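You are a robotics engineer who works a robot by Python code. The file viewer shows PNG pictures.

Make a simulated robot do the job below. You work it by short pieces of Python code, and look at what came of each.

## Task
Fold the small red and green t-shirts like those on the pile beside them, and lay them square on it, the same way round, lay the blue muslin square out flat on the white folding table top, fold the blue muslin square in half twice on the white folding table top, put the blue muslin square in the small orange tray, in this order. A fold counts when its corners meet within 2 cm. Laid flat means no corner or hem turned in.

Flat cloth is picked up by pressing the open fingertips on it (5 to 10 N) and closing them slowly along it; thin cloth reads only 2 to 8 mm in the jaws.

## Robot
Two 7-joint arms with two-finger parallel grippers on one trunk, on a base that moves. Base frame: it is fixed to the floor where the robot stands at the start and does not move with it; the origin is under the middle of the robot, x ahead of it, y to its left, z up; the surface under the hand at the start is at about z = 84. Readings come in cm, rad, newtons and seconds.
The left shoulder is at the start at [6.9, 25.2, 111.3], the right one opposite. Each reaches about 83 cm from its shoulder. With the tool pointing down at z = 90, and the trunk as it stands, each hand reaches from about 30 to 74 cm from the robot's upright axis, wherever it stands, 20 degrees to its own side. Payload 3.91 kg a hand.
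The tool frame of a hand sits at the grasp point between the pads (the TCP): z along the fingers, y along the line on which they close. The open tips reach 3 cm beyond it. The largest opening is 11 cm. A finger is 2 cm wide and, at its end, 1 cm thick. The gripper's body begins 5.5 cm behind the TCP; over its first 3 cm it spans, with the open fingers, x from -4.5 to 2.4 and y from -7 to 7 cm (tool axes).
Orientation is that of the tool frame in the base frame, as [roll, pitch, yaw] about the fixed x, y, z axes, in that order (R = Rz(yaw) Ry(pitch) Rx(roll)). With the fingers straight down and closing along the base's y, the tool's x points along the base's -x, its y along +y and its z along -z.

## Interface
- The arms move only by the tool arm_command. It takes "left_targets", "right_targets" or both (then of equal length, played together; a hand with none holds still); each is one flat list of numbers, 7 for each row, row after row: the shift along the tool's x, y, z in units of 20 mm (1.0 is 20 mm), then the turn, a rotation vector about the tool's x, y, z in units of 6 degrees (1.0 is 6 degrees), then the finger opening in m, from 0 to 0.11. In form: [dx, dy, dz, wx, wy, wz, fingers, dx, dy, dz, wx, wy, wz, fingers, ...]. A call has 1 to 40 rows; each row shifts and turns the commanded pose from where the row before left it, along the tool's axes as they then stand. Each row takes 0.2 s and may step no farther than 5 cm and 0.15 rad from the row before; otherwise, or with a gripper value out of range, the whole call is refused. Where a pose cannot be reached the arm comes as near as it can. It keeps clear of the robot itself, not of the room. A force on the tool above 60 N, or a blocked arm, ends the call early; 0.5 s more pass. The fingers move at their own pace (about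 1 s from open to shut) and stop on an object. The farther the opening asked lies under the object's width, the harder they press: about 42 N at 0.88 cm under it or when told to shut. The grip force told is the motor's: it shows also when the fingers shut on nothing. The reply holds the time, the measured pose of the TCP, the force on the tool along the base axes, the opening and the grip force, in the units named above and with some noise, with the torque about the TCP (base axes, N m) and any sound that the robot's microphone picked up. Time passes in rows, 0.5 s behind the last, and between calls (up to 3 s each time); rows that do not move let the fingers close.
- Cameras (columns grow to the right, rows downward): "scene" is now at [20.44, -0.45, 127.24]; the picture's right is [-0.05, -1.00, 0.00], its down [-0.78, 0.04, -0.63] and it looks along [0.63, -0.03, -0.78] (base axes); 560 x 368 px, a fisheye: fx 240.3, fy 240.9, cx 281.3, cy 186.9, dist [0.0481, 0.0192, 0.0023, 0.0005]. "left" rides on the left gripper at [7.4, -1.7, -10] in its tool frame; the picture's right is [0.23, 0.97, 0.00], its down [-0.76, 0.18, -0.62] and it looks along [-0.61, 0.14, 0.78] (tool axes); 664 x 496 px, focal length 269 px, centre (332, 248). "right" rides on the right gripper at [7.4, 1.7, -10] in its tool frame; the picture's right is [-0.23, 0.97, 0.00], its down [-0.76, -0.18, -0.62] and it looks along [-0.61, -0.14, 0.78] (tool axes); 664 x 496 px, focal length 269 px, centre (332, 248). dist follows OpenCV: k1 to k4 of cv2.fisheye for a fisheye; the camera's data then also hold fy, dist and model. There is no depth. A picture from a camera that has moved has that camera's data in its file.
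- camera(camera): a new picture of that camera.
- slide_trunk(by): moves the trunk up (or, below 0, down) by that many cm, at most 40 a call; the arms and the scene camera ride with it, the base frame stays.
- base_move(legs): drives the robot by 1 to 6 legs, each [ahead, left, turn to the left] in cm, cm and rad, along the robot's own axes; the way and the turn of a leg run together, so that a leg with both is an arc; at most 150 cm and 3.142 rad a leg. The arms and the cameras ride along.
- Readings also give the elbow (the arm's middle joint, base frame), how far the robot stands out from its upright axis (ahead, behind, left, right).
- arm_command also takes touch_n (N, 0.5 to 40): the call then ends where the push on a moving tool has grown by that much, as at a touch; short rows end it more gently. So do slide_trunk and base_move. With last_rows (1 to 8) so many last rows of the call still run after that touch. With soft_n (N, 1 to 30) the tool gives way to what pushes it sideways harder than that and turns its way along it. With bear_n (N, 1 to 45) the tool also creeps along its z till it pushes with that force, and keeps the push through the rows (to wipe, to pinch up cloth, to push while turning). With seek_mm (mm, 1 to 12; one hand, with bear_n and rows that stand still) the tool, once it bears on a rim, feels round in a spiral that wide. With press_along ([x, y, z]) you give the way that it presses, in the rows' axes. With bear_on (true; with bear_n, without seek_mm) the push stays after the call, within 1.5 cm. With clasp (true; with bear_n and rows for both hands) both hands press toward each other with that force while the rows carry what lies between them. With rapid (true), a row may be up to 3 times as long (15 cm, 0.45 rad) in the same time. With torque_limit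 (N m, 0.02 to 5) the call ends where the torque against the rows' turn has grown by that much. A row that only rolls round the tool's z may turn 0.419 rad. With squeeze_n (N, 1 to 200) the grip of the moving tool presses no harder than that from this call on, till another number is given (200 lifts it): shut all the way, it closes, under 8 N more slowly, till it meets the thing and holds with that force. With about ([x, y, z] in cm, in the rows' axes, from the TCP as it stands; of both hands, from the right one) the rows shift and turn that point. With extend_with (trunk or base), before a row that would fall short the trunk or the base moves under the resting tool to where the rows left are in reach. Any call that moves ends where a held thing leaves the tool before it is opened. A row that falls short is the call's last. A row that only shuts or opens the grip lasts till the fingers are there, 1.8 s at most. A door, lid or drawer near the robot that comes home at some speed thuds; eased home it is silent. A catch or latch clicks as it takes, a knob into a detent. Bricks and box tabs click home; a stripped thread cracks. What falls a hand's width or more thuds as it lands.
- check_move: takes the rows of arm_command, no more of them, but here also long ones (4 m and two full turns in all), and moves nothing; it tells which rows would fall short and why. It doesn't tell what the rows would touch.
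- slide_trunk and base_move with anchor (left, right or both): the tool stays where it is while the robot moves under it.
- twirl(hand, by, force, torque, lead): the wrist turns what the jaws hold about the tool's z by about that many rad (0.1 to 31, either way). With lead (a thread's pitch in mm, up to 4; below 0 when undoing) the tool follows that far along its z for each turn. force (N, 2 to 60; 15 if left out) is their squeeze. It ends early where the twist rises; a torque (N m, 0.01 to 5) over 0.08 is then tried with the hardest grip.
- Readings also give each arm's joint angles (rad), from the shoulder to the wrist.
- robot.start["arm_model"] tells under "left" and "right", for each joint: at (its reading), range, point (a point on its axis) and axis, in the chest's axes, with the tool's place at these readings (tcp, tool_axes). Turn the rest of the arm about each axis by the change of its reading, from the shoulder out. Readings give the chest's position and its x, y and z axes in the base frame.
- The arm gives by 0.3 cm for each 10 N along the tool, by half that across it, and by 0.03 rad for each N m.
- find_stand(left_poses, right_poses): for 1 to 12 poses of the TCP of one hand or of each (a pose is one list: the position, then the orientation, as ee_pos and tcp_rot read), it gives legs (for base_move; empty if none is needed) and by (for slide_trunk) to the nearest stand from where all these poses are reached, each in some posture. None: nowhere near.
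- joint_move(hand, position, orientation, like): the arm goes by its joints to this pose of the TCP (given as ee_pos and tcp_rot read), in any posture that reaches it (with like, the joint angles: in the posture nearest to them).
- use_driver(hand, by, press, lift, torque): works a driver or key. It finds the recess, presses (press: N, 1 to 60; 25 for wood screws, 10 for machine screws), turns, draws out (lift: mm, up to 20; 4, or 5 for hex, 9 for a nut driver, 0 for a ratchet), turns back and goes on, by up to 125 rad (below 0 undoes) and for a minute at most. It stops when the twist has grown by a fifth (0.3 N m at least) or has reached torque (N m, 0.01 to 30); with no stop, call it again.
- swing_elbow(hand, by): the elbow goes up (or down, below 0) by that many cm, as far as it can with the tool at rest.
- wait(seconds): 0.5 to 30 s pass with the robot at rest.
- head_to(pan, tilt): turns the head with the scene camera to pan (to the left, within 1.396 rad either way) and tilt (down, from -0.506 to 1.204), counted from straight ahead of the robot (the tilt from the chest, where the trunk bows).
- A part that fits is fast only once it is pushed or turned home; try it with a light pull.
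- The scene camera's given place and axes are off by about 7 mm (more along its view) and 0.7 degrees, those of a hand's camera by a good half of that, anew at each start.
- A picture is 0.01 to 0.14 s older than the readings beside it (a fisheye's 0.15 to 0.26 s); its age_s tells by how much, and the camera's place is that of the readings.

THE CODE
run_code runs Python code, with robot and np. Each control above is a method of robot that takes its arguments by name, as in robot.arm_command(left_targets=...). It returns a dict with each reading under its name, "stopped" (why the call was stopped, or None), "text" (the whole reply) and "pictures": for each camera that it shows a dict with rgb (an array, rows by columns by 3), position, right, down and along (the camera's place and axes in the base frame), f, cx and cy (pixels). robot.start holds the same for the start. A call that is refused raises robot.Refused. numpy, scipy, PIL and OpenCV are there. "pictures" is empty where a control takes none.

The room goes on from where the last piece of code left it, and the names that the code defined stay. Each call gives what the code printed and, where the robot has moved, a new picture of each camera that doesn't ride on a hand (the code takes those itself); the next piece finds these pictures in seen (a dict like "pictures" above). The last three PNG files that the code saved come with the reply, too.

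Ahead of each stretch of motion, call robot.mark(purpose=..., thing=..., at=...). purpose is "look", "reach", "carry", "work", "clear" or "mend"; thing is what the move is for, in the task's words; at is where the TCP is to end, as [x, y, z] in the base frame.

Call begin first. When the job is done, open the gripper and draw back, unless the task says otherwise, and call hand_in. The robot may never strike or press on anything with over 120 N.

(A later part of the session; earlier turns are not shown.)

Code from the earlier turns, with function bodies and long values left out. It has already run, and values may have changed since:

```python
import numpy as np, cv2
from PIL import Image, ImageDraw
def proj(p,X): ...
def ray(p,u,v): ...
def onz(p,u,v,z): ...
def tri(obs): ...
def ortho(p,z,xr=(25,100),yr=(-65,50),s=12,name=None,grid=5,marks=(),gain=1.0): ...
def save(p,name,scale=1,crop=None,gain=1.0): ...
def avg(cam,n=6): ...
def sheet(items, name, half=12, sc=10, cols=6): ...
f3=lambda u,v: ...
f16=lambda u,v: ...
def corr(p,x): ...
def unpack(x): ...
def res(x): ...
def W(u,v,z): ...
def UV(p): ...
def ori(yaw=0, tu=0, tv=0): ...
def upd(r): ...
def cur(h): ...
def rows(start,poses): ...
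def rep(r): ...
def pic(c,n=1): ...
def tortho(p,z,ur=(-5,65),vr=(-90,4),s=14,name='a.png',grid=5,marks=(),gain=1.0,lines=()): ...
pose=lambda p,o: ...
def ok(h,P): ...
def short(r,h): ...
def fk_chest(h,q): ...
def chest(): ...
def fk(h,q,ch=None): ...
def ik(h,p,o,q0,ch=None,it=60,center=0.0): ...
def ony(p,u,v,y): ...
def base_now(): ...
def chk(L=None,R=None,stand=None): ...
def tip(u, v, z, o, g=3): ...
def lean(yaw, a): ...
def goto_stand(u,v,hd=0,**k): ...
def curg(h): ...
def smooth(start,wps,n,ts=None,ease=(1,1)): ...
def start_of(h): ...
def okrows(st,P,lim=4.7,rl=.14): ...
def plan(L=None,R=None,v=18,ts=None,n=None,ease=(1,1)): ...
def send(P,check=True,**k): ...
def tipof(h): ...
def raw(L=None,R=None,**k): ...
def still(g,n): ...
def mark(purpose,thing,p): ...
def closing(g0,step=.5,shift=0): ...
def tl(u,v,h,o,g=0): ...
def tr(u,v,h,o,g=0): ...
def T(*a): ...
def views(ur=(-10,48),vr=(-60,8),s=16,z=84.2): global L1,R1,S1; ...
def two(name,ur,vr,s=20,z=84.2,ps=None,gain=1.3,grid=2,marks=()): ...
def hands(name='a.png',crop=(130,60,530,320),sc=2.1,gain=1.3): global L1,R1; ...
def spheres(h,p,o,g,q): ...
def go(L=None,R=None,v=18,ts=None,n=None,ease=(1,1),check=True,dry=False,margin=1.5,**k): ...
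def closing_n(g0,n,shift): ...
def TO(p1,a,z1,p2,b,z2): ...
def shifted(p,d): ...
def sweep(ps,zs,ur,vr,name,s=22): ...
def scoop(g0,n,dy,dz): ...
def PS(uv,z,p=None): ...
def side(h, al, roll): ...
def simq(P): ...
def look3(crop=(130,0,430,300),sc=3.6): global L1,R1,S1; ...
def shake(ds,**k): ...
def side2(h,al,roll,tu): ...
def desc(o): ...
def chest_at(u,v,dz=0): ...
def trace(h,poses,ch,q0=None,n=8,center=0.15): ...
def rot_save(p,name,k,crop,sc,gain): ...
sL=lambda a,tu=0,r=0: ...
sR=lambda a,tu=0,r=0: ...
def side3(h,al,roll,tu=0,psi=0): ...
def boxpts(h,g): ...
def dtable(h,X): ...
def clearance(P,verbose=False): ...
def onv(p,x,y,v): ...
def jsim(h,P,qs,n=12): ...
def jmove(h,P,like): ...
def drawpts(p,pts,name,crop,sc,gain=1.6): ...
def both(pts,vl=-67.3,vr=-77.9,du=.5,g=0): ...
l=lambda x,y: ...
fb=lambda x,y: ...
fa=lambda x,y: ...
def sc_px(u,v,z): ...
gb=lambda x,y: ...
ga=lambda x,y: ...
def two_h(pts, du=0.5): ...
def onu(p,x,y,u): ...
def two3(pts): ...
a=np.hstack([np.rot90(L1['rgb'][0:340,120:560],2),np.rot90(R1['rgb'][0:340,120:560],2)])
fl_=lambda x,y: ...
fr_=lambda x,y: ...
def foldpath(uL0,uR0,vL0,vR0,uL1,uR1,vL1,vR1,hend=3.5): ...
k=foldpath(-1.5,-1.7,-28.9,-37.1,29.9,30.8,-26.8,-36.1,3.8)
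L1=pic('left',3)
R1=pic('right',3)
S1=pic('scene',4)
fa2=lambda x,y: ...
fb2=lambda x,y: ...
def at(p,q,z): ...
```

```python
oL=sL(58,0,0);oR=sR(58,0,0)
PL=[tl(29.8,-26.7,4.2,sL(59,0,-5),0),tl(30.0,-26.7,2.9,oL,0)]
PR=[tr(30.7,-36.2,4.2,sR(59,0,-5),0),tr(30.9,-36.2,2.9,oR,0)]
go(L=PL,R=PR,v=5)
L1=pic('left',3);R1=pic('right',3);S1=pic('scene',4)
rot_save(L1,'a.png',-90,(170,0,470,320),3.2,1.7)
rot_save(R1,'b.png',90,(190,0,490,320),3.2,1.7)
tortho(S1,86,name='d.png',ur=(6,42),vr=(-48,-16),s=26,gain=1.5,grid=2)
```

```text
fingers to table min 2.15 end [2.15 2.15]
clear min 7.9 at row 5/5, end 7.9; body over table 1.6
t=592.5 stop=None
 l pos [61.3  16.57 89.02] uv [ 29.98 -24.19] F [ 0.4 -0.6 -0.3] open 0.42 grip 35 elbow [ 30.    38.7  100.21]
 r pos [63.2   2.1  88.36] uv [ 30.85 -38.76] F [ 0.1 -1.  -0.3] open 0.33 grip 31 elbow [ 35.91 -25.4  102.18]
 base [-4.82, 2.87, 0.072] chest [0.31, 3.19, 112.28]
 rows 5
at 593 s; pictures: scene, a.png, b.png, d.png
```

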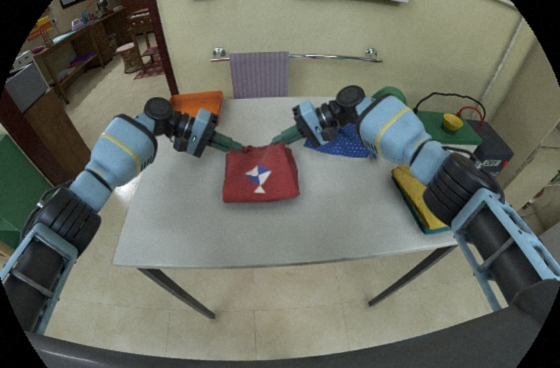

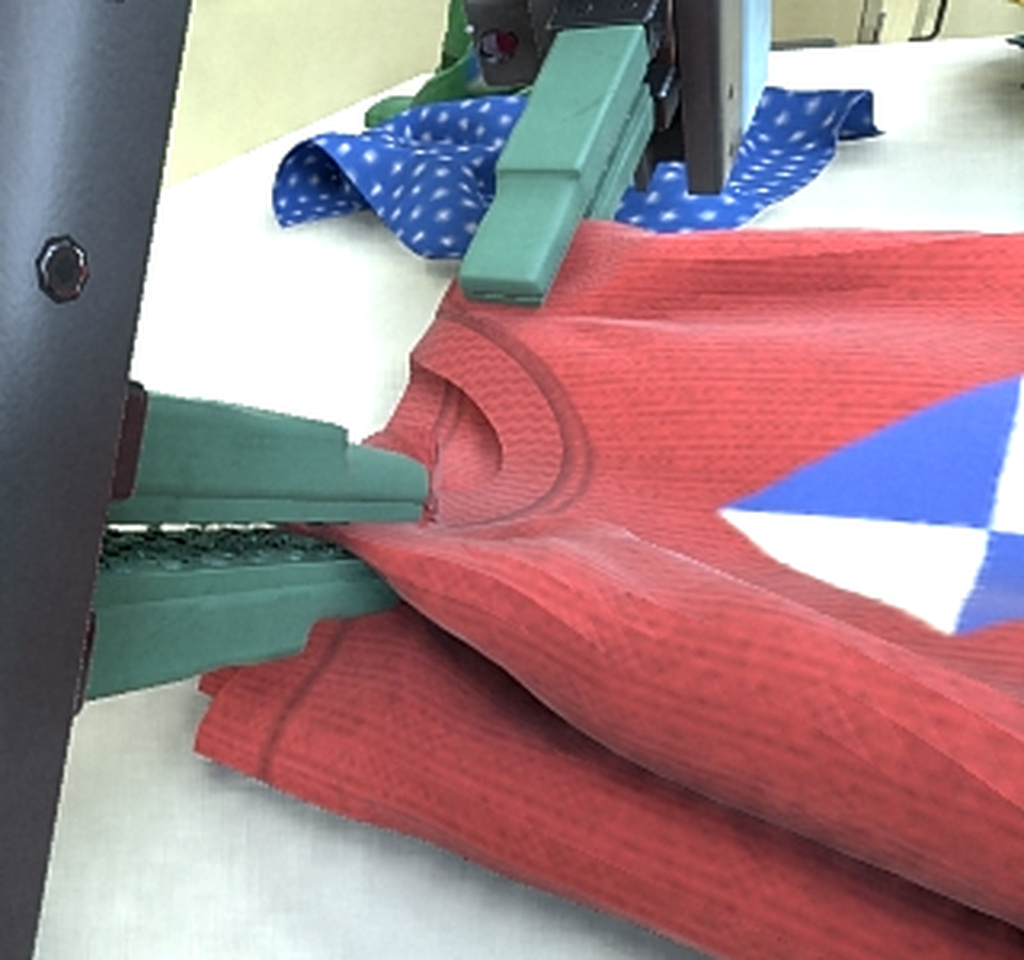

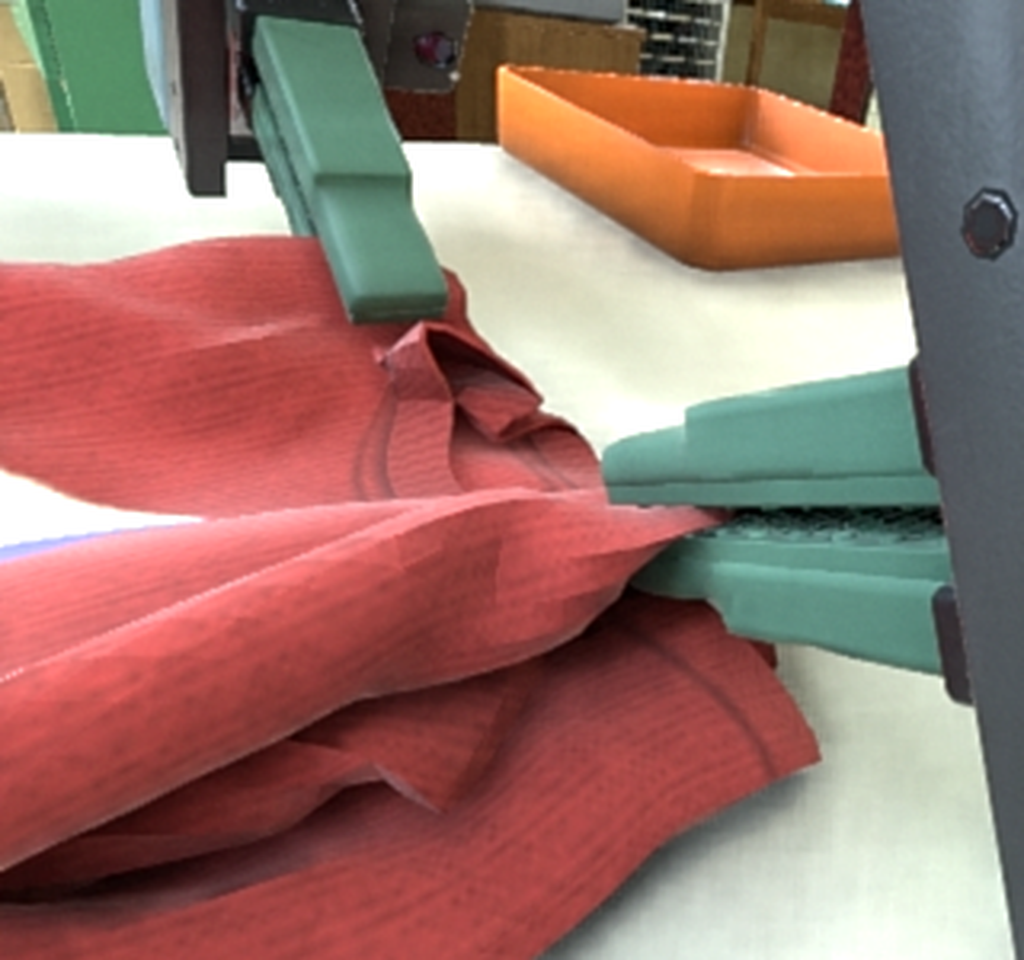

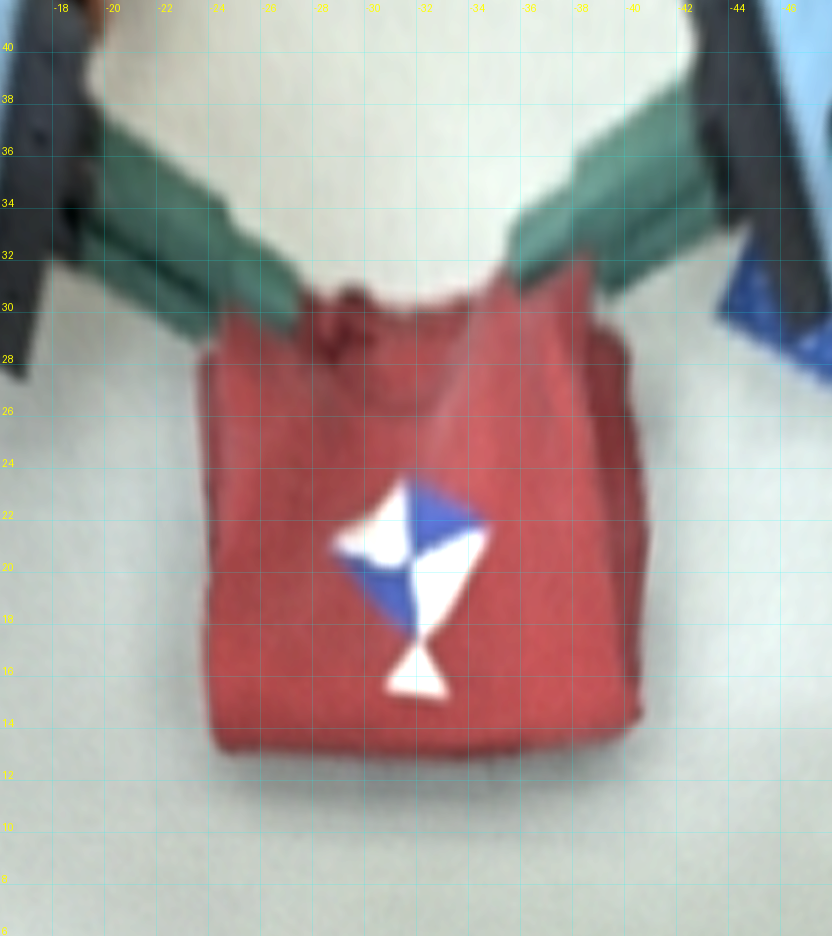

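```python
PL=[tl(30.0,-26.5,2.7,sL(56,0,0),0),tl(30.0,-27.1,3.65,sL(56,0,0),2.2),tl(32.2,-27.1,3.7,sL(56,0,0),2.3),tl(34.4,-26.8,4.2,sL(56,3,0),2.3),tl(34,-26,8,sL(50,3,0),2.0),tl(24,-26.5,8.5,sL(36,0,0),.8),tl(18.6,-27.3,6,sL(30,0,0),0)]
PR=[tr(30.9,-37.0,2.7,sR(56,0,0),0),tr(30.9,-36.4,3.65,sR(56,0,0),2.2),tr(33.1,-36.4,3.7,sR(56,0,0),2.3),tr(35.0,-36.6,4.2,sR(56,3,0),2.3),tr(34.4,-37.4,8,sR(50,3,0),2.0),tr(24,-37.6,8.5,sR(36,0,0),.8),tr(18.4,-37.3,6,sR(30,0,0),0)]
mark('clear','small red t-shirt: let go of the shoulders',PR[4])
go(L=PL,R=PR,ts=[.6,1.4,2.1,2.7,3.4,4.4,5.2],n=26,margin=1)
L1=pic('left',3);R1=pic('right',3);S1=pic('scene',4)
a=np.hstack([L1['rgb'][0:340,120:560],R1['rgb'][0:340,120:560]]);Image.fromarray(np.clip(a*1.6,0,255).astype(np.uint8)).resize((1760,680),Image.LANCZOS).save('a.png')
tortho(S1,86,name='d.png',ur=(6,42),vr=(-48,-16),s=26,gain=1.5,grid=2)
```

```text
fingers to table min 1.91 end [5.6 5.6]
clear min 6.3 at row 9/26, end 6.7; body over table 1.6
NOT SENT: left hand would fall short: row 13 (row 13: the arm is stretched; short by 0.8 cm and 0.017 rad; another posture of the arm reaches the last pose; with extend_with the robot looks for a place from which the rows are in reach)
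right hand would fall short: row 12, 13 (row 12: the arm is stretched; short by 1.0 cm and 0.017 rad; another posture of the arm reaches the last pose; with extend_with the robot looks for a place from which the rows are in reach)
Traceback (most recent call last):
  File "code208", line 4, in <module>
    go(L=PL,R=PR,ts=[.6,1.4,2.1,2.7,3.4,4.4,5.2],n=26,margin=1)
    ~~^^^^^^^^^^^^^^^^^^^^^^^^^^^^^^^^^^^^^^^^^^^^^^^^^^^^^^^^^
Exception: reach
at 593 s; pictures: scene
```

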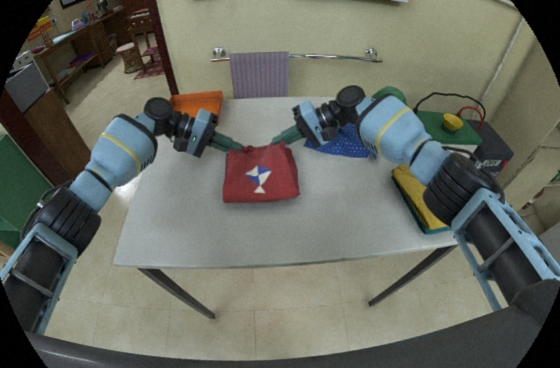

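```python
s3L=lambda a,tu,ps:side3('left',a,0,tu,ps);s3R=lambda a,tu,ps:side3('right',a,0,tu,ps)
PL=[tl(30.0,-26.5,2.7,sL(56,0,0),0),tl(30.0,-27.1,3.65,sL(56,0,0),2.2),tl(32.3,-27.1,3.7,s3L(56,2,4),2.3),tl(34.5,-26.8,4.2,s3L(56,4,8),2.3),tl(34,-26,8,s3L(50,4,8),2.0),tl(24,-26.5,8.5,sL(36,0,0),.8),tl(18.6,-27.3,6,sL(30,0,0),0)]
PR=[tr(30.9,-37.0,2.7,sR(56,0,0),0),tr(30.9,-36.4,3.65,sR(56,0,0),2.2),tr(33.1,-36.4,3.7,s3R(56,2,5),2.3),tr(35.0,-36.6,4.2,s3R(56,4,9),2.3),tr(34.4,-37.4,8,s3R(50,4,9),2.0),tr(24,-37.6,8.5,sR(36,0,0),.8),tr(18.4,-37.3,6,sR(30,0,0),0)]
go(L=PL,R=PR,ts=[.6,1.4,2.1,2.7,3.4,4.4,5.2],n=26,margin=1)
L1=pic('left',3);R1=pic('right',3);S1=pic('scene',4)
a=np.hstack([L1['rgb'][0:340,120:560],R1['rgb'][0:340,120:560]]);Image.fromarray(np.clip(a*1.6,0,255).astype(np.uint8)).resize((1760,680),Image.LANCZOS).save('a.png')
tortho(S1,86,name='d.png',ur=(6,42),vr=(-48,-16),s=26,gain=1.5,grid=2)
```

```text
fingers to table min 1.91 end [5.6 5.6]
clear min 6.3 at row 10/26, end 6.7; body over table 1.6
t=598.6 stop=None
 l pos [50.14 14.13 93.04] uv [ 18.67 -25.83] F [ 0.4 -0.5 -0.1] open 0.00 grip 32 elbow [ 28.3   45.69 105.9 ]
 r pos [50.81  1.15 92.37] uv [ 18.42 -38.83] F [-0.1 -1.4 -0.4] open 0.00 grip 29 elbow [ 34.89 -34.3  110.9 ]
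 base [-4.82, 2.87, 0.072] chest [0.35, 3.15, 112.12]
 rows 26
at 599 s; pictures: scene, a.png, d.png
```

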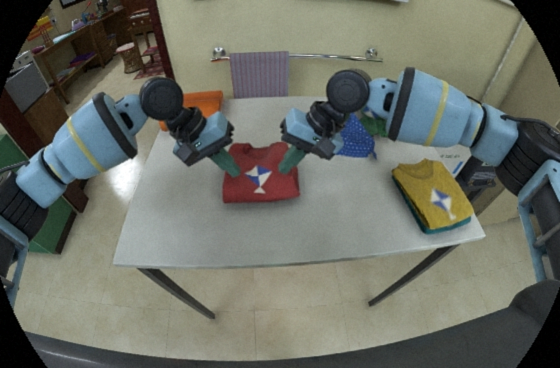

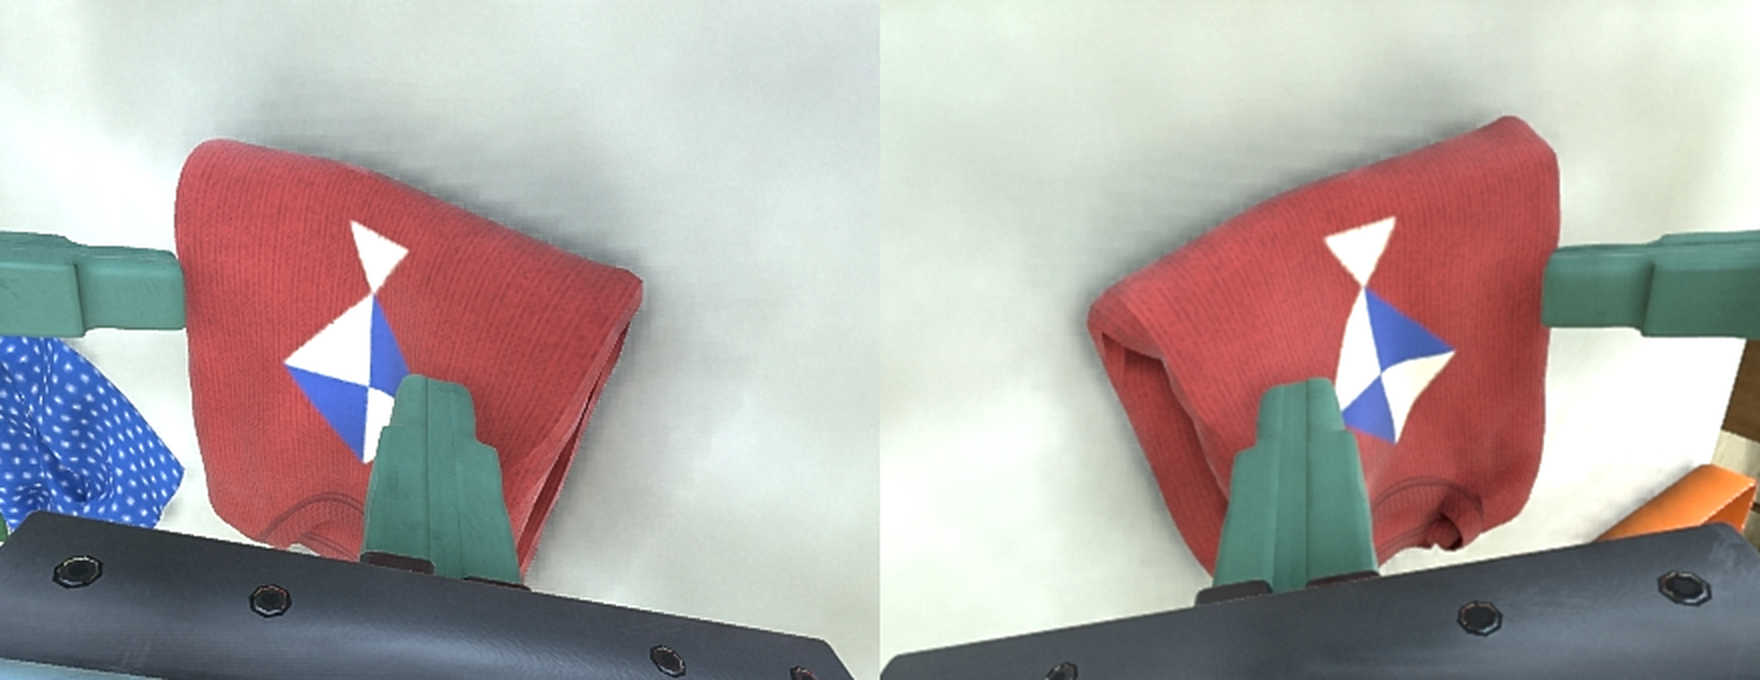

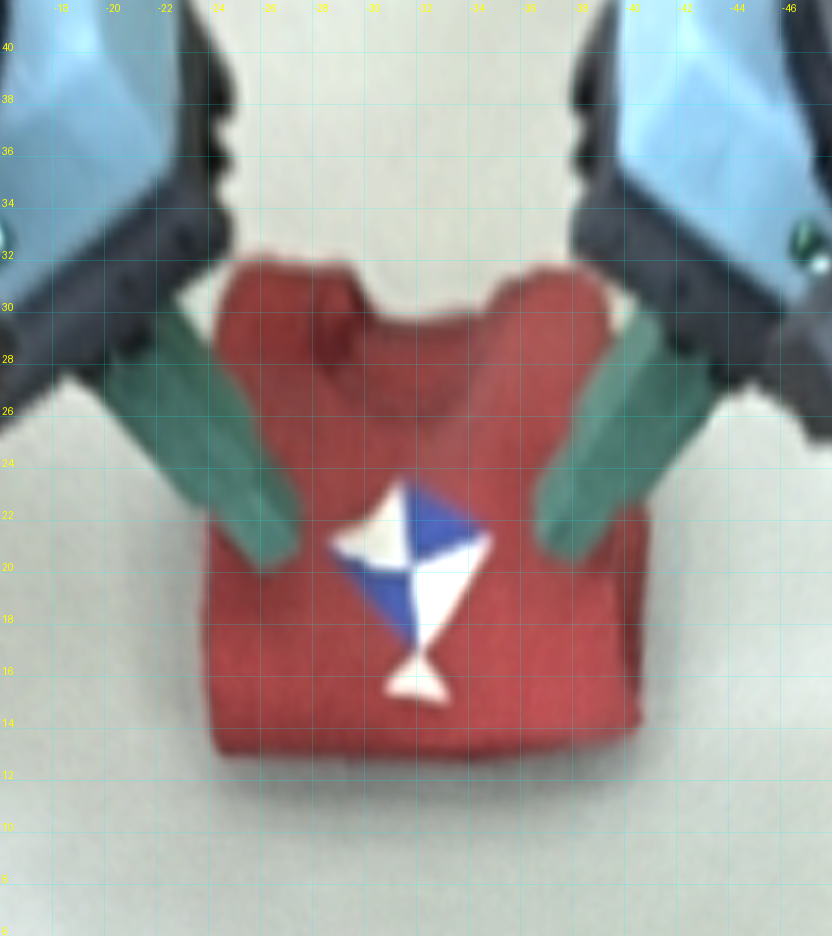

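```python
pL=tl(18.5,-27.4,1.9,sL(30,0,0),0);pR=tr(18.4,-37.0,1.9,sR(30,0,0),0)
mark('carry','small red t-shirt: slide its fold over the table edge',tr(1.8,-37,1.3,sR(30,0,0)))
go(L=[pL],R=[pR],v=6)
r=raw(L=still(0,6),R=still(0,6),bear_n=2.5)
S1=pic('scene',2);tortho(S1,86,name='d.png',ur=(6,42),vr=(-48,-16),s=26,gain=1.5,grid=2)
```

```text
fingers to table min 1.50 end [1.5 1.5]
clear min 6.3 at row 5/5, end 6.3; body over table 5.9
t=600.0 stop=None
 l pos [49.94 14.09 89.06] uv [ 18.47 -25.86] F [ 0.3 -0.3  0.2] open 0.00 grip 32 elbow [ 27.8  45.7 103.9]
 r pos [50.74  1.55 88.33] uv [ 18.38 -38.42] F [ 0.2 -1.2  0.1] open 0.00 grip 29 elbow [ 35.01 -33.8  109.12]
 base [-4.82, 2.87, 0.072] chest [0.32, 3.16, 112.17]
 rows 5
t=601.7 stop=None
 l pos [49.95 13.81 88.56] uv [ 18.46 -26.14] F [0.7 0.3 1.3] open 0.00 grip 32 elbow [ 27.9   45.51 103.61]
 r pos [50.72  1.72 88.02] uv [ 18.37 -38.25] F [-0.1 -1.4  0.3] open 0.00 grip 29 elbow [ 35.11 -33.59 108.9 ]
 base [-4.82, 2.87, 0.072] chest [0.31, 3.16, 112.17]
 tips [ 18.46 -27.63  85.96] [ 18.38 -36.75  85.42]
at 602 s; pictures: scene, d.png
```

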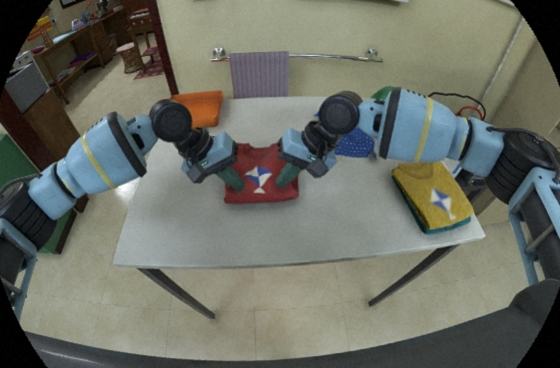

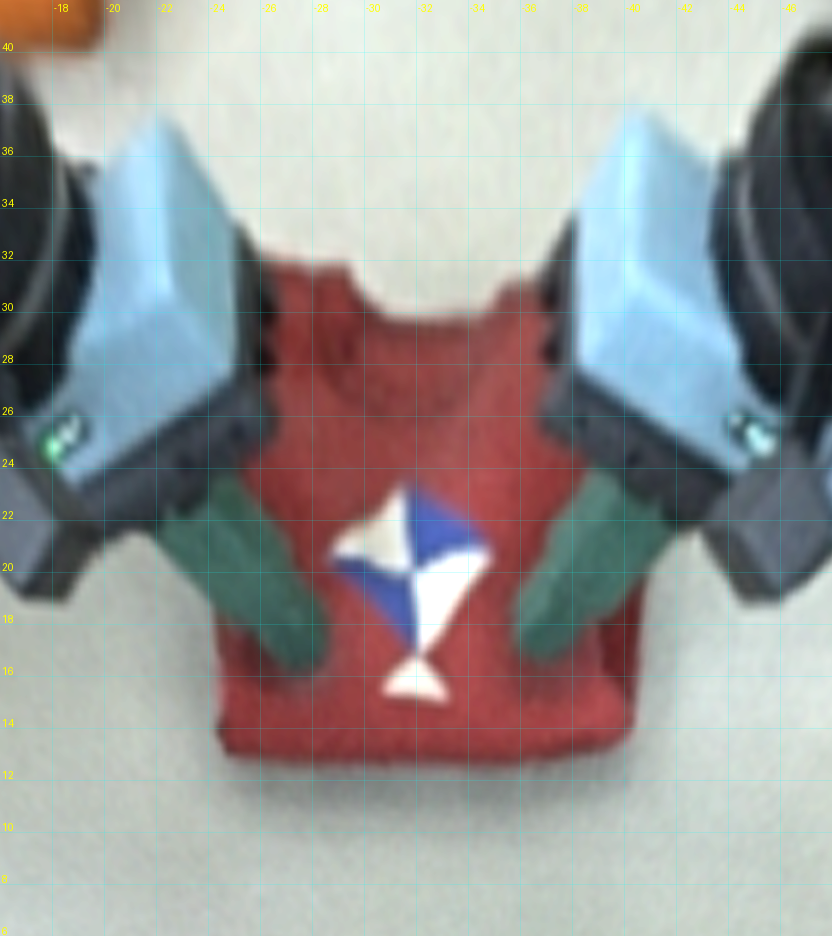

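```python
go(L=[tl(10.4,-27.6,1.42,sL(30,0,0),0),tl(2.4,-27.6,1.42,sL(30,0,0),0)],R=[tr(10.1,-36.75,1.45,sR(30,0,0),0),tr(1.9,-36.75,1.45,sR(30,0,0),0)],v=8,margin=.5)
S1=pic('scene',3);tortho(S1,85.5,name='d.png',ur=(-10,24),vr=(-48,-16),s=26,gain=1.5,grid=2)
```

```text
fingers to table min 1.02 end [1.02 1.05]
clear min 5.8 at row 1/13, end 5.9; body over table 5.4
t=604.7 stop=None
 l pos [34.01 12.75 88.44] uv [  2.49 -26.06] F [ 0.6 -0.4  0.9] open 0.00 grip 32 elbow [ 22.99  51.4  102.69]
 r pos [34.36  0.47 87.87] uv [  1.96 -38.34] F [ 0.5 -1.1  1.1] open 0.00 grip 30 elbow [ 32.4  -39.19 110.01]
 base [-4.82, 2.87, 0.072] chest [0.33, 3.16, 112.13]
 rows 13
at 605 s; pictures: scene, d.png
```

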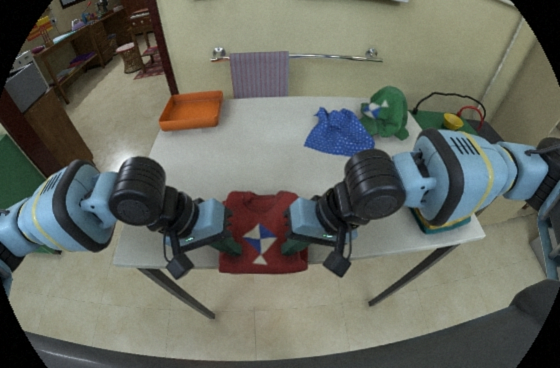

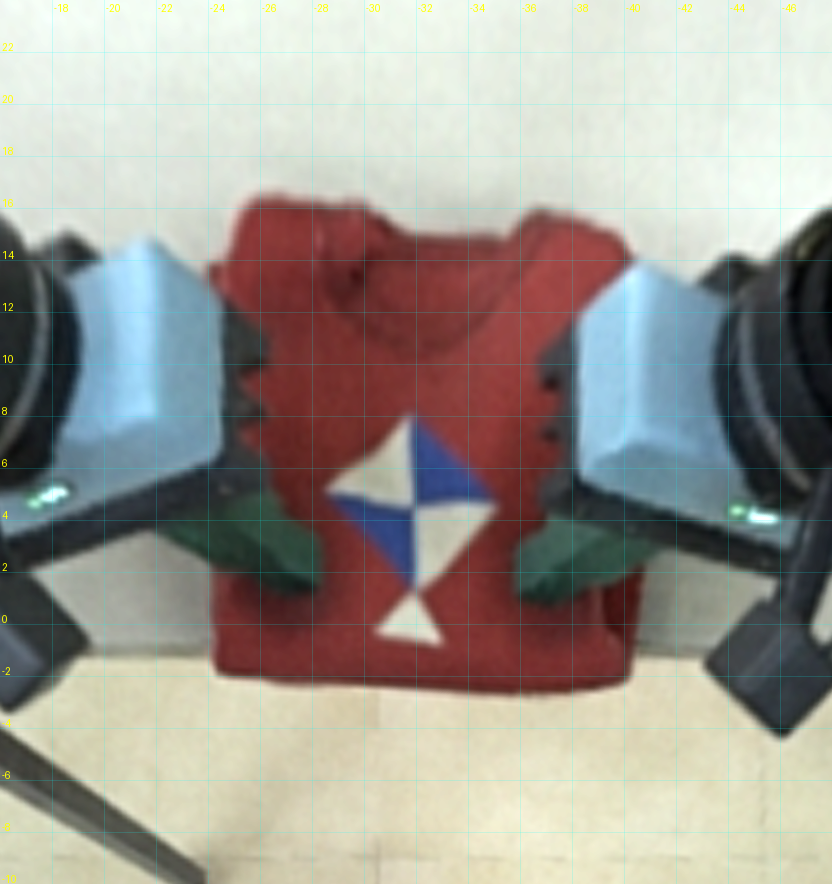

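```python
fLo=side3('left',48,0,0,4);fRo=side3('right',48,0,0,4)
PL=[tl(1.25,-27.6,1.38,sL(30,0,0),0),tl(1.2,-27.4,4.6,sL(32,0,0),0),tl(-1.2,-23.5,6.2,side3('left',40,0,0,2),3.5),tl(-1.7,-21,3.2,side3('left',46,0,0,3),6.6),tl(-1.3,-21.3,1.1,fLo,7)]
PR=[tr(1.1,-36.75,1.4,sR(30,0,0),0),tr(1.0,-37,4.6,sR(32,0,0),0),tr(-1.5,-41,6.2,side3('right',40,0,0,2),3.5),tr(-2,-43.5,3.2,side3('right',46,0,0,3),6.6),tr(-1.6,-43.2,1.1,fRo,7)]
go(L=PL[:1],R=PR[:1],v=3,margin=.5)
mark('reach','small red t-shirt: the corners of its fold',PR[-1])
go(L=PL[1:],R=PR[1:],v=8,margin=.2)
L1=pic('left',3);R1=pic('right',3);S1=pic('scene',3)
rot_save(L1,'a.png',-90,(200,60,480,330),3.6,2.0)
rot_save(R1,'b.png',90,(190,60,470,330),3.6,2.0)
tortho(S1,85.2,name='d.png',ur=(-10,24),vr=(-48,-16),s=26,gain=1.5,grid=2)
```

```text
fingers to table min 0.95 end [0.98 1.  ]
clear min 5.9 at row 3/3, end 5.9; body over table 5.3
t=605.7 stop=None
 l pos [32.75 12.56 88.53] uv [  1.22 -26.16] F [ 0.4 -0.4  0.5] open 0.00 grip 32 elbow [ 22.91  51.39 102.7 ]
 r pos [33.47  0.52 87.83] uv [  1.08 -38.22] F [ 0.3 -1.5  2. ] open 0.00 grip 30 elbow [ 32.51 -39.1  109.98]
 base [-4.82, 2.87, 0.072] chest [0.32, 3.15, 112.13]
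 rows 3
fingers to table min 0.72 end [0.77 0.72]
clear min 5.8 at row 1/14, end 15.2; body over table 1.7
t=609.1 stop=None
 l pos [29.59 19.51 87.68] uv [ -1.44 -19.01] F [ 0.6 -0.7  0. ] open 7.05 grip 0 elbow [ 10.8   59.09 103.2 ]
 r pos [31.16 -6.9  86.81] uv [ -1.75 -45.46] F [-0.2 -1.  -0.3] open 7.05 grip 0 elbow [ 22.1  -49.58 107.09]
 base [-4.82, 2.87, 0.072] chest [0.33, 3.16, 112.12]
 rows 14
at 609 s; pictures: scene, a.png, b.png, d.png
```

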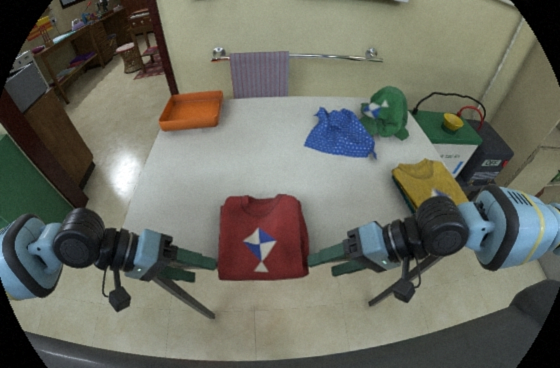

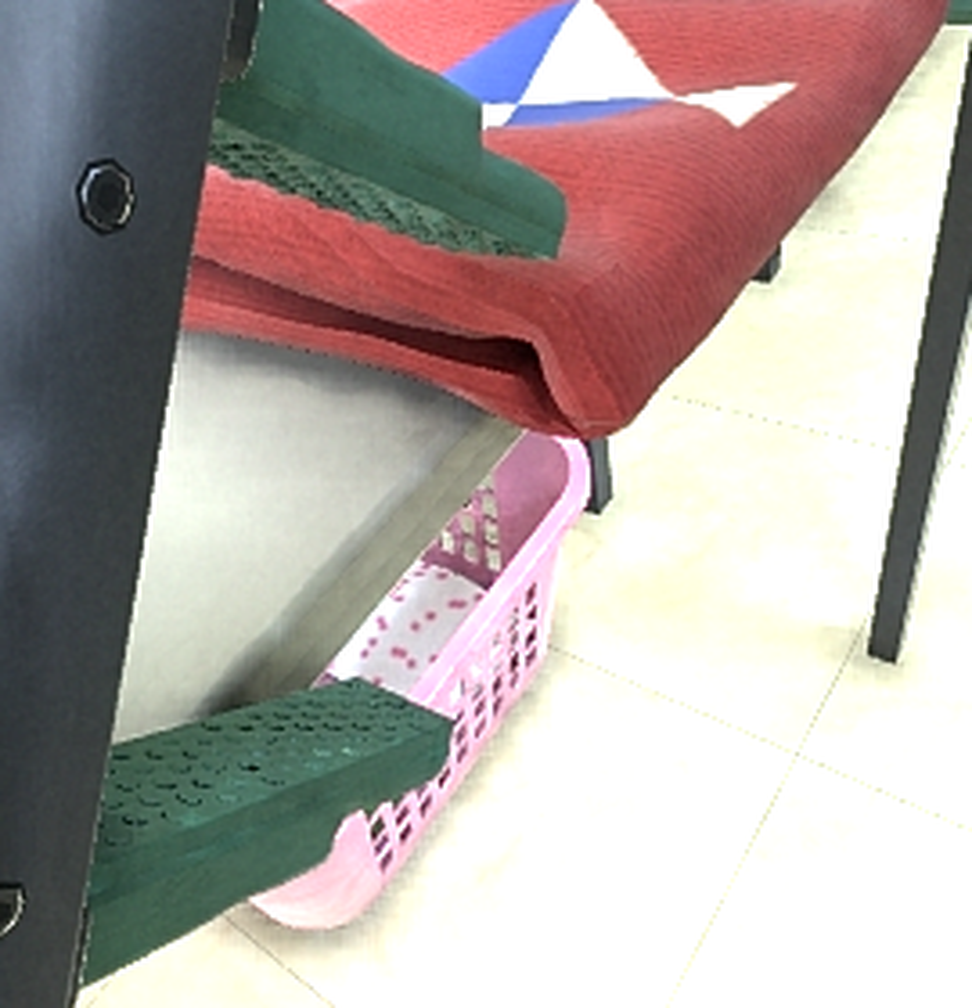

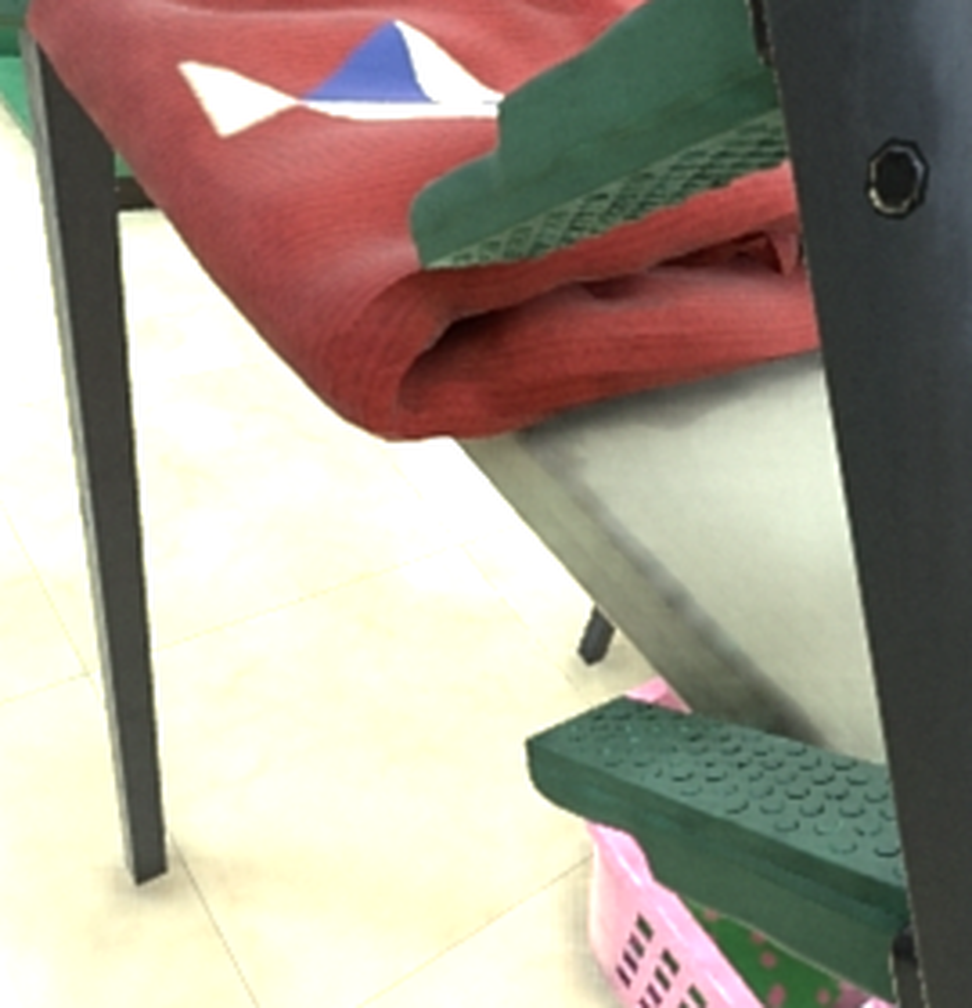

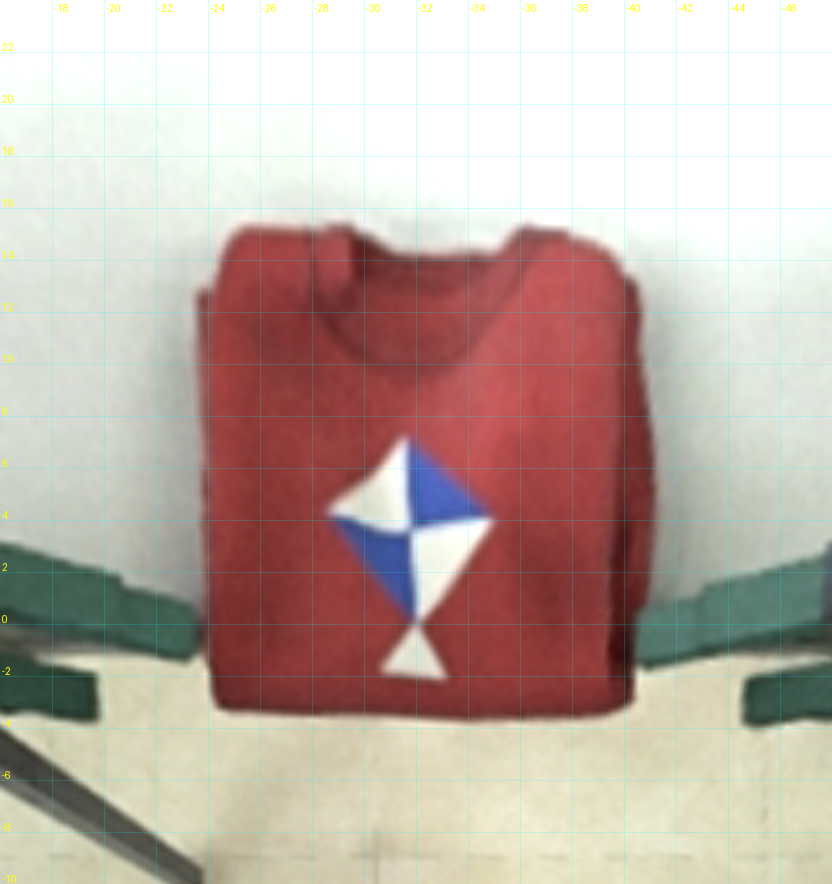

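```python
PL=[tl(-1.25,-25.6,1.1,fLo,6.6),tl(-1.25,-26.9,1.0,fLo,3.8),tl(-1.25,-27.2,.85,fLo,1.4),tl(-1.25,-27.2,.8,fLo,0),tl(-1.25,-27.2,.8,fLo,0)]
PR=[tr(-1.55,-38.8,1.1,fRo,6.6),tr(-1.55,-37.5,1.0,fRo,3.8),tr(-1.55,-37.2,.85,fRo,1.4),tr(-1.55,-37.2,.8,fRo,0),tr(-1.55,-37.2,.8,fRo,0)]
go(L=PL,R=PR,ts=[1.0,1.8,2.5,2.9,3.4],n=16,margin=.2)
L1=pic('left',3);R1=pic('right',3);S1=pic('scene',3)
a=np.hstack([np.rot90(L1['rgb'][0:330,180:500],-1),np.rot90(R1['rgb'][0:330,170:490],1)]);Image.fromarray(np.clip(a*1.8,0,255).astype(np.uint8)).resize((1650,800),Image.LANCZOS).save('a.png')
tortho(S1,85.2,name='d.png',ur=(-10,24),vr=(-48,-16),s=26,gain=1.5,grid=2)
```

```text
fingers to table min 0.57 end [0.62 0.57]
clear min 6.0 at row 8/16, end 8.0; body over table 1.4
t=613.3 stop=None
 l pos [30.07 13.54 87.31] uv [ -1.39 -24.99] F [ 0.1 -0.8  2.1] open 0.68 grip 34 elbow [ 15.88  55.88 100.51]
 r pos [30.74 -0.87 86.72] uv [ -1.74 -39.42] F [-0.3 -0.8  1.7] open 0.70 grip 36 elbow [ 27.31 -45.01 105.6 ]
 base [-4.82, 2.87, 0.072] chest [0.26, 3.17, 112.29]
 rows 16
at 613 s; pictures: scene, a.png, d.png
```

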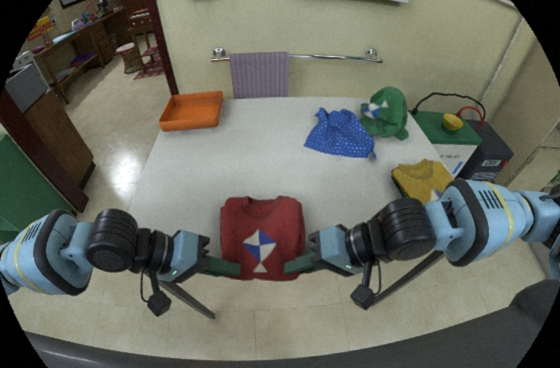

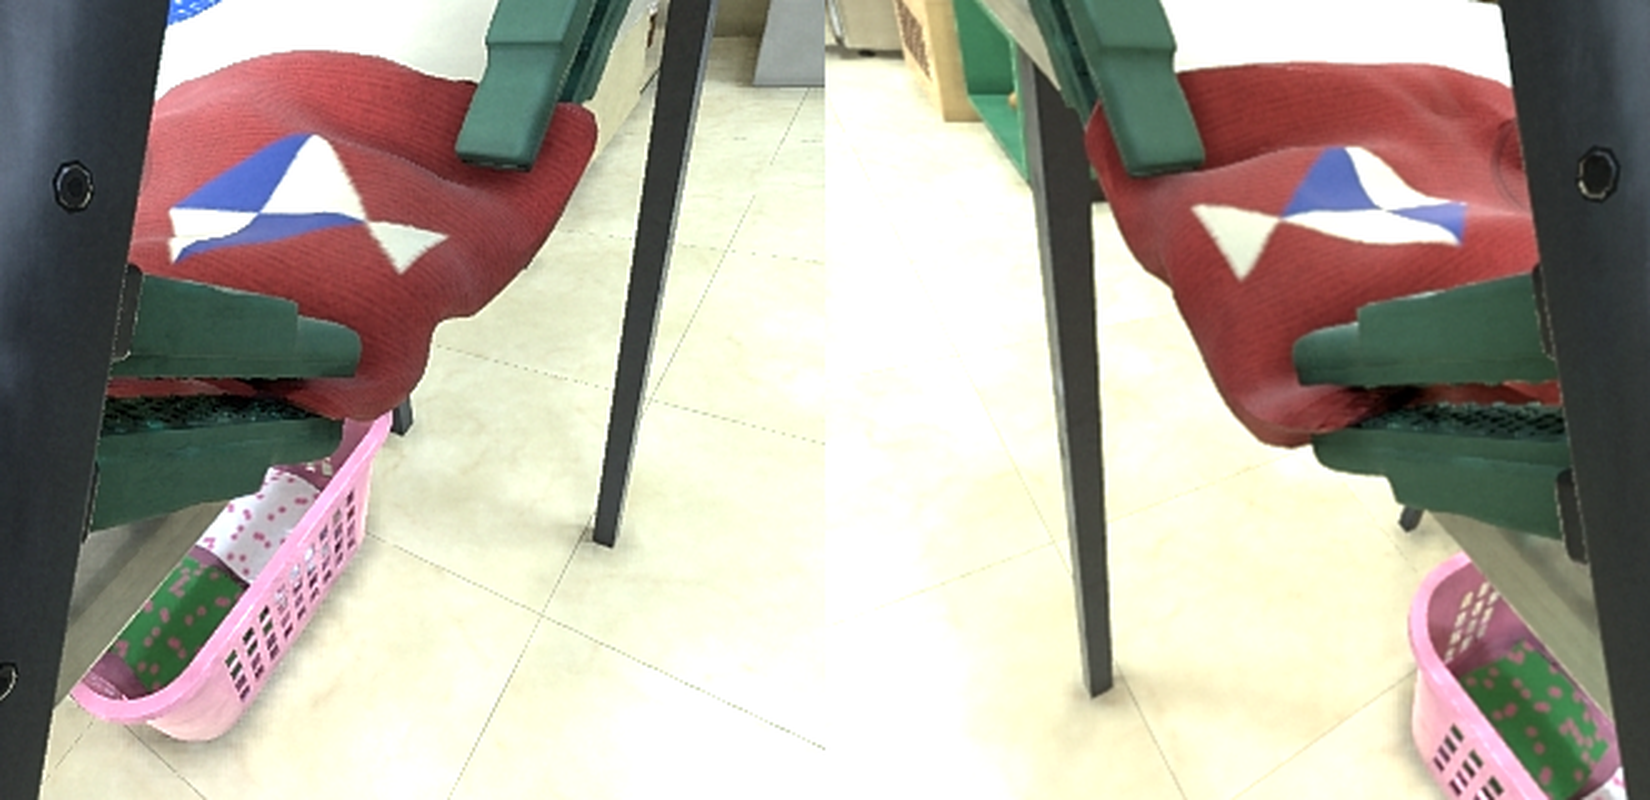

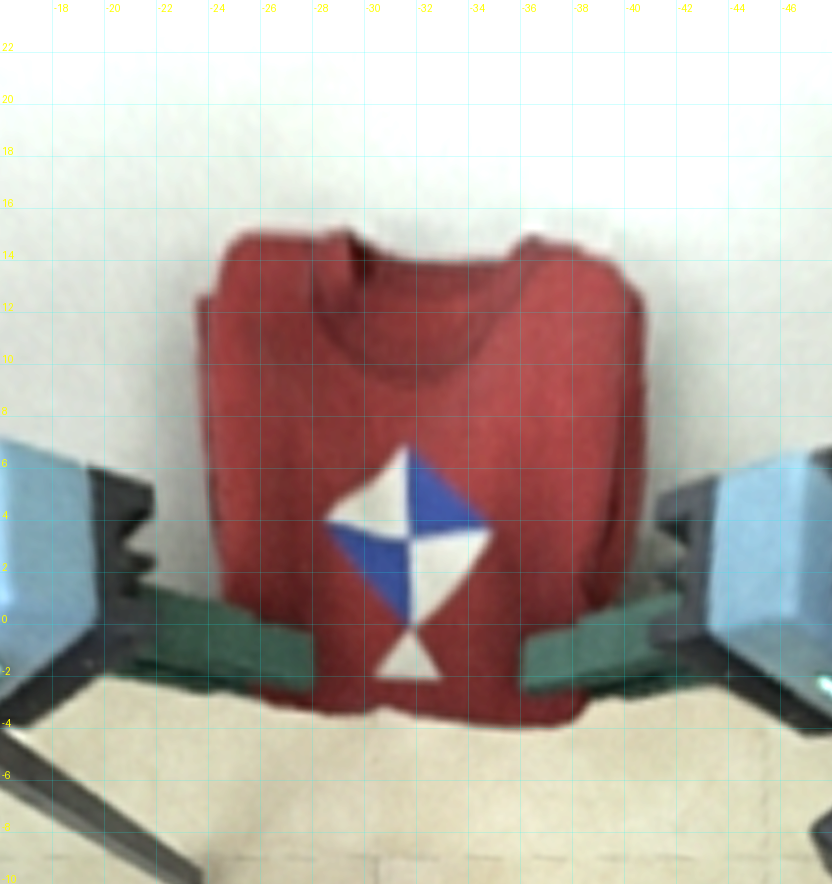

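```python
vl,vr=-26.8,-37.6
k=both([(-1.6,4,54,5),(1.3,11,70,20),(6.5,18,80,32),(12,23,84,35)],vl,vr,du=.3)
mark('carry','small red t-shirt: lift it and take it to the pile',tr(12,-72,23,sR(84,0,35)))
go(**k,v=11,margin=.2)
S1=pic('scene',3);save(S1,'s.png',4,crop=(150,60,400,250),gain=1.4)
```

```text
fingers to table min 1.09 end [21.56 21.56]
clear min 8.3 at row 1/15, end 10.1; body over table 1.8
t=616.8 stop=None
 l pos [ 43.65  15.67 107.75] uv [ 12.31 -23.83] F [ 0.6 -1.3 -0.4] open 0.65 grip 32 elbow [ 19.6   53.8  101.61]
 r pos [ 44.57  -1.09 106.96] uv [ 12.04 -40.62] F [-0.4 -0.8 -1.1] open 0.65 grip 36 elbow [ 27.51 -44.21 103.49]
 base [-4.82, 2.87, 0.072] chest [0.31, 3.18, 112.24]
 rows 15
at 617 s; pictures: scene, s.png
```

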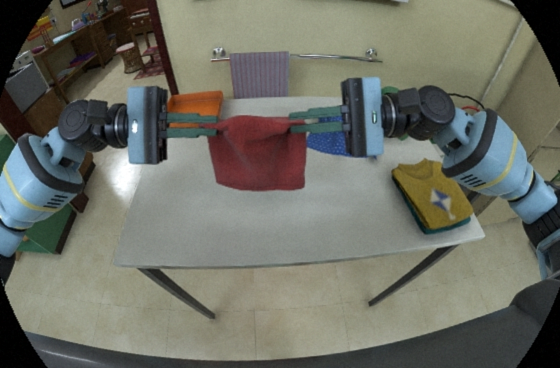

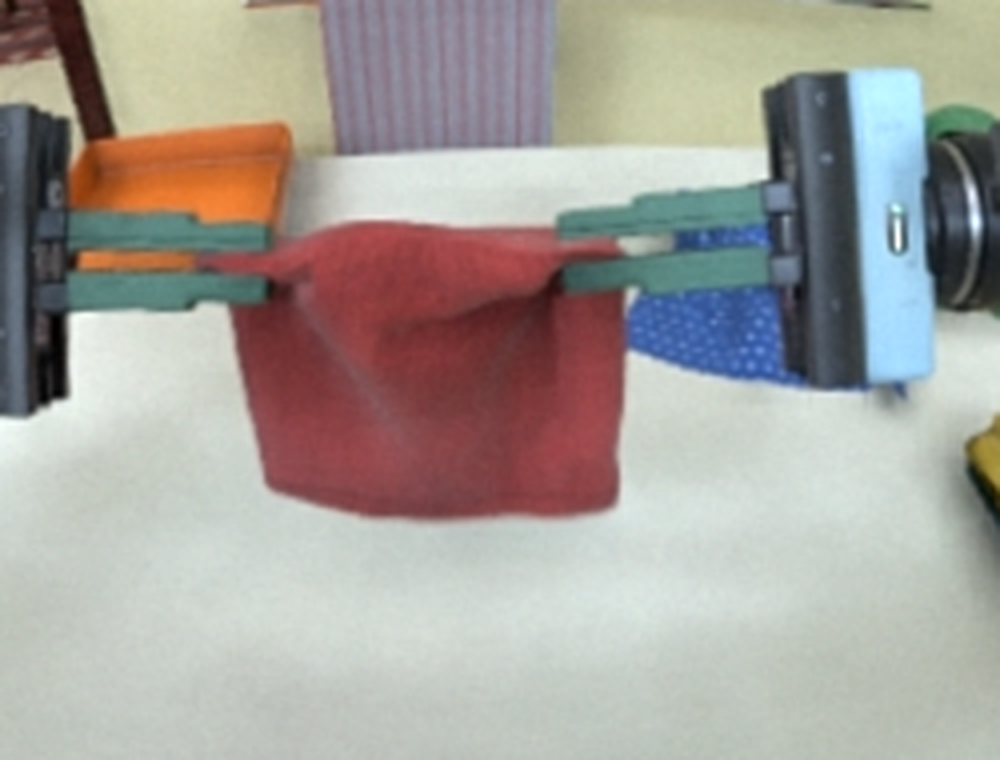

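```python
goto_stand(-36.6,-69)
S1=pic('scene',6);save(S1,'s.png',4,crop=(170,90,420,280),gain=1.4)
sweep((S1,),(84.2,86.8),(-3,26),(-88,-58),'d.png',s=22)
print(tipof('left'),tipof('right'))
```

```text
t=621.7 stop=None
 l pos [ 46.61 -19.92 107.7 ] uv [ 12.74 -59.54] F [ 0.5 -1.3 -0.6] open 0.65 grip 32 elbow [ 22.69  18.22 101.6 ]
 r pos [ 47.45 -36.65 107.01] uv [ 12.39 -76.29] F [ 0.1 -0.7 -1.4] open 0.65 grip 36 elbow [ 30.38 -79.81 103.51]
 base [-2.03, -32.96, 0.074] chest [3.25, -32.31, 112.23]
stand [-36.71 -69.1 ] 0.1698876839680912
[ 12.75 -62.53 107.37] [ 12.4  -73.31 106.69]
at 622 s; pictures: scene, s.png, d.png
```

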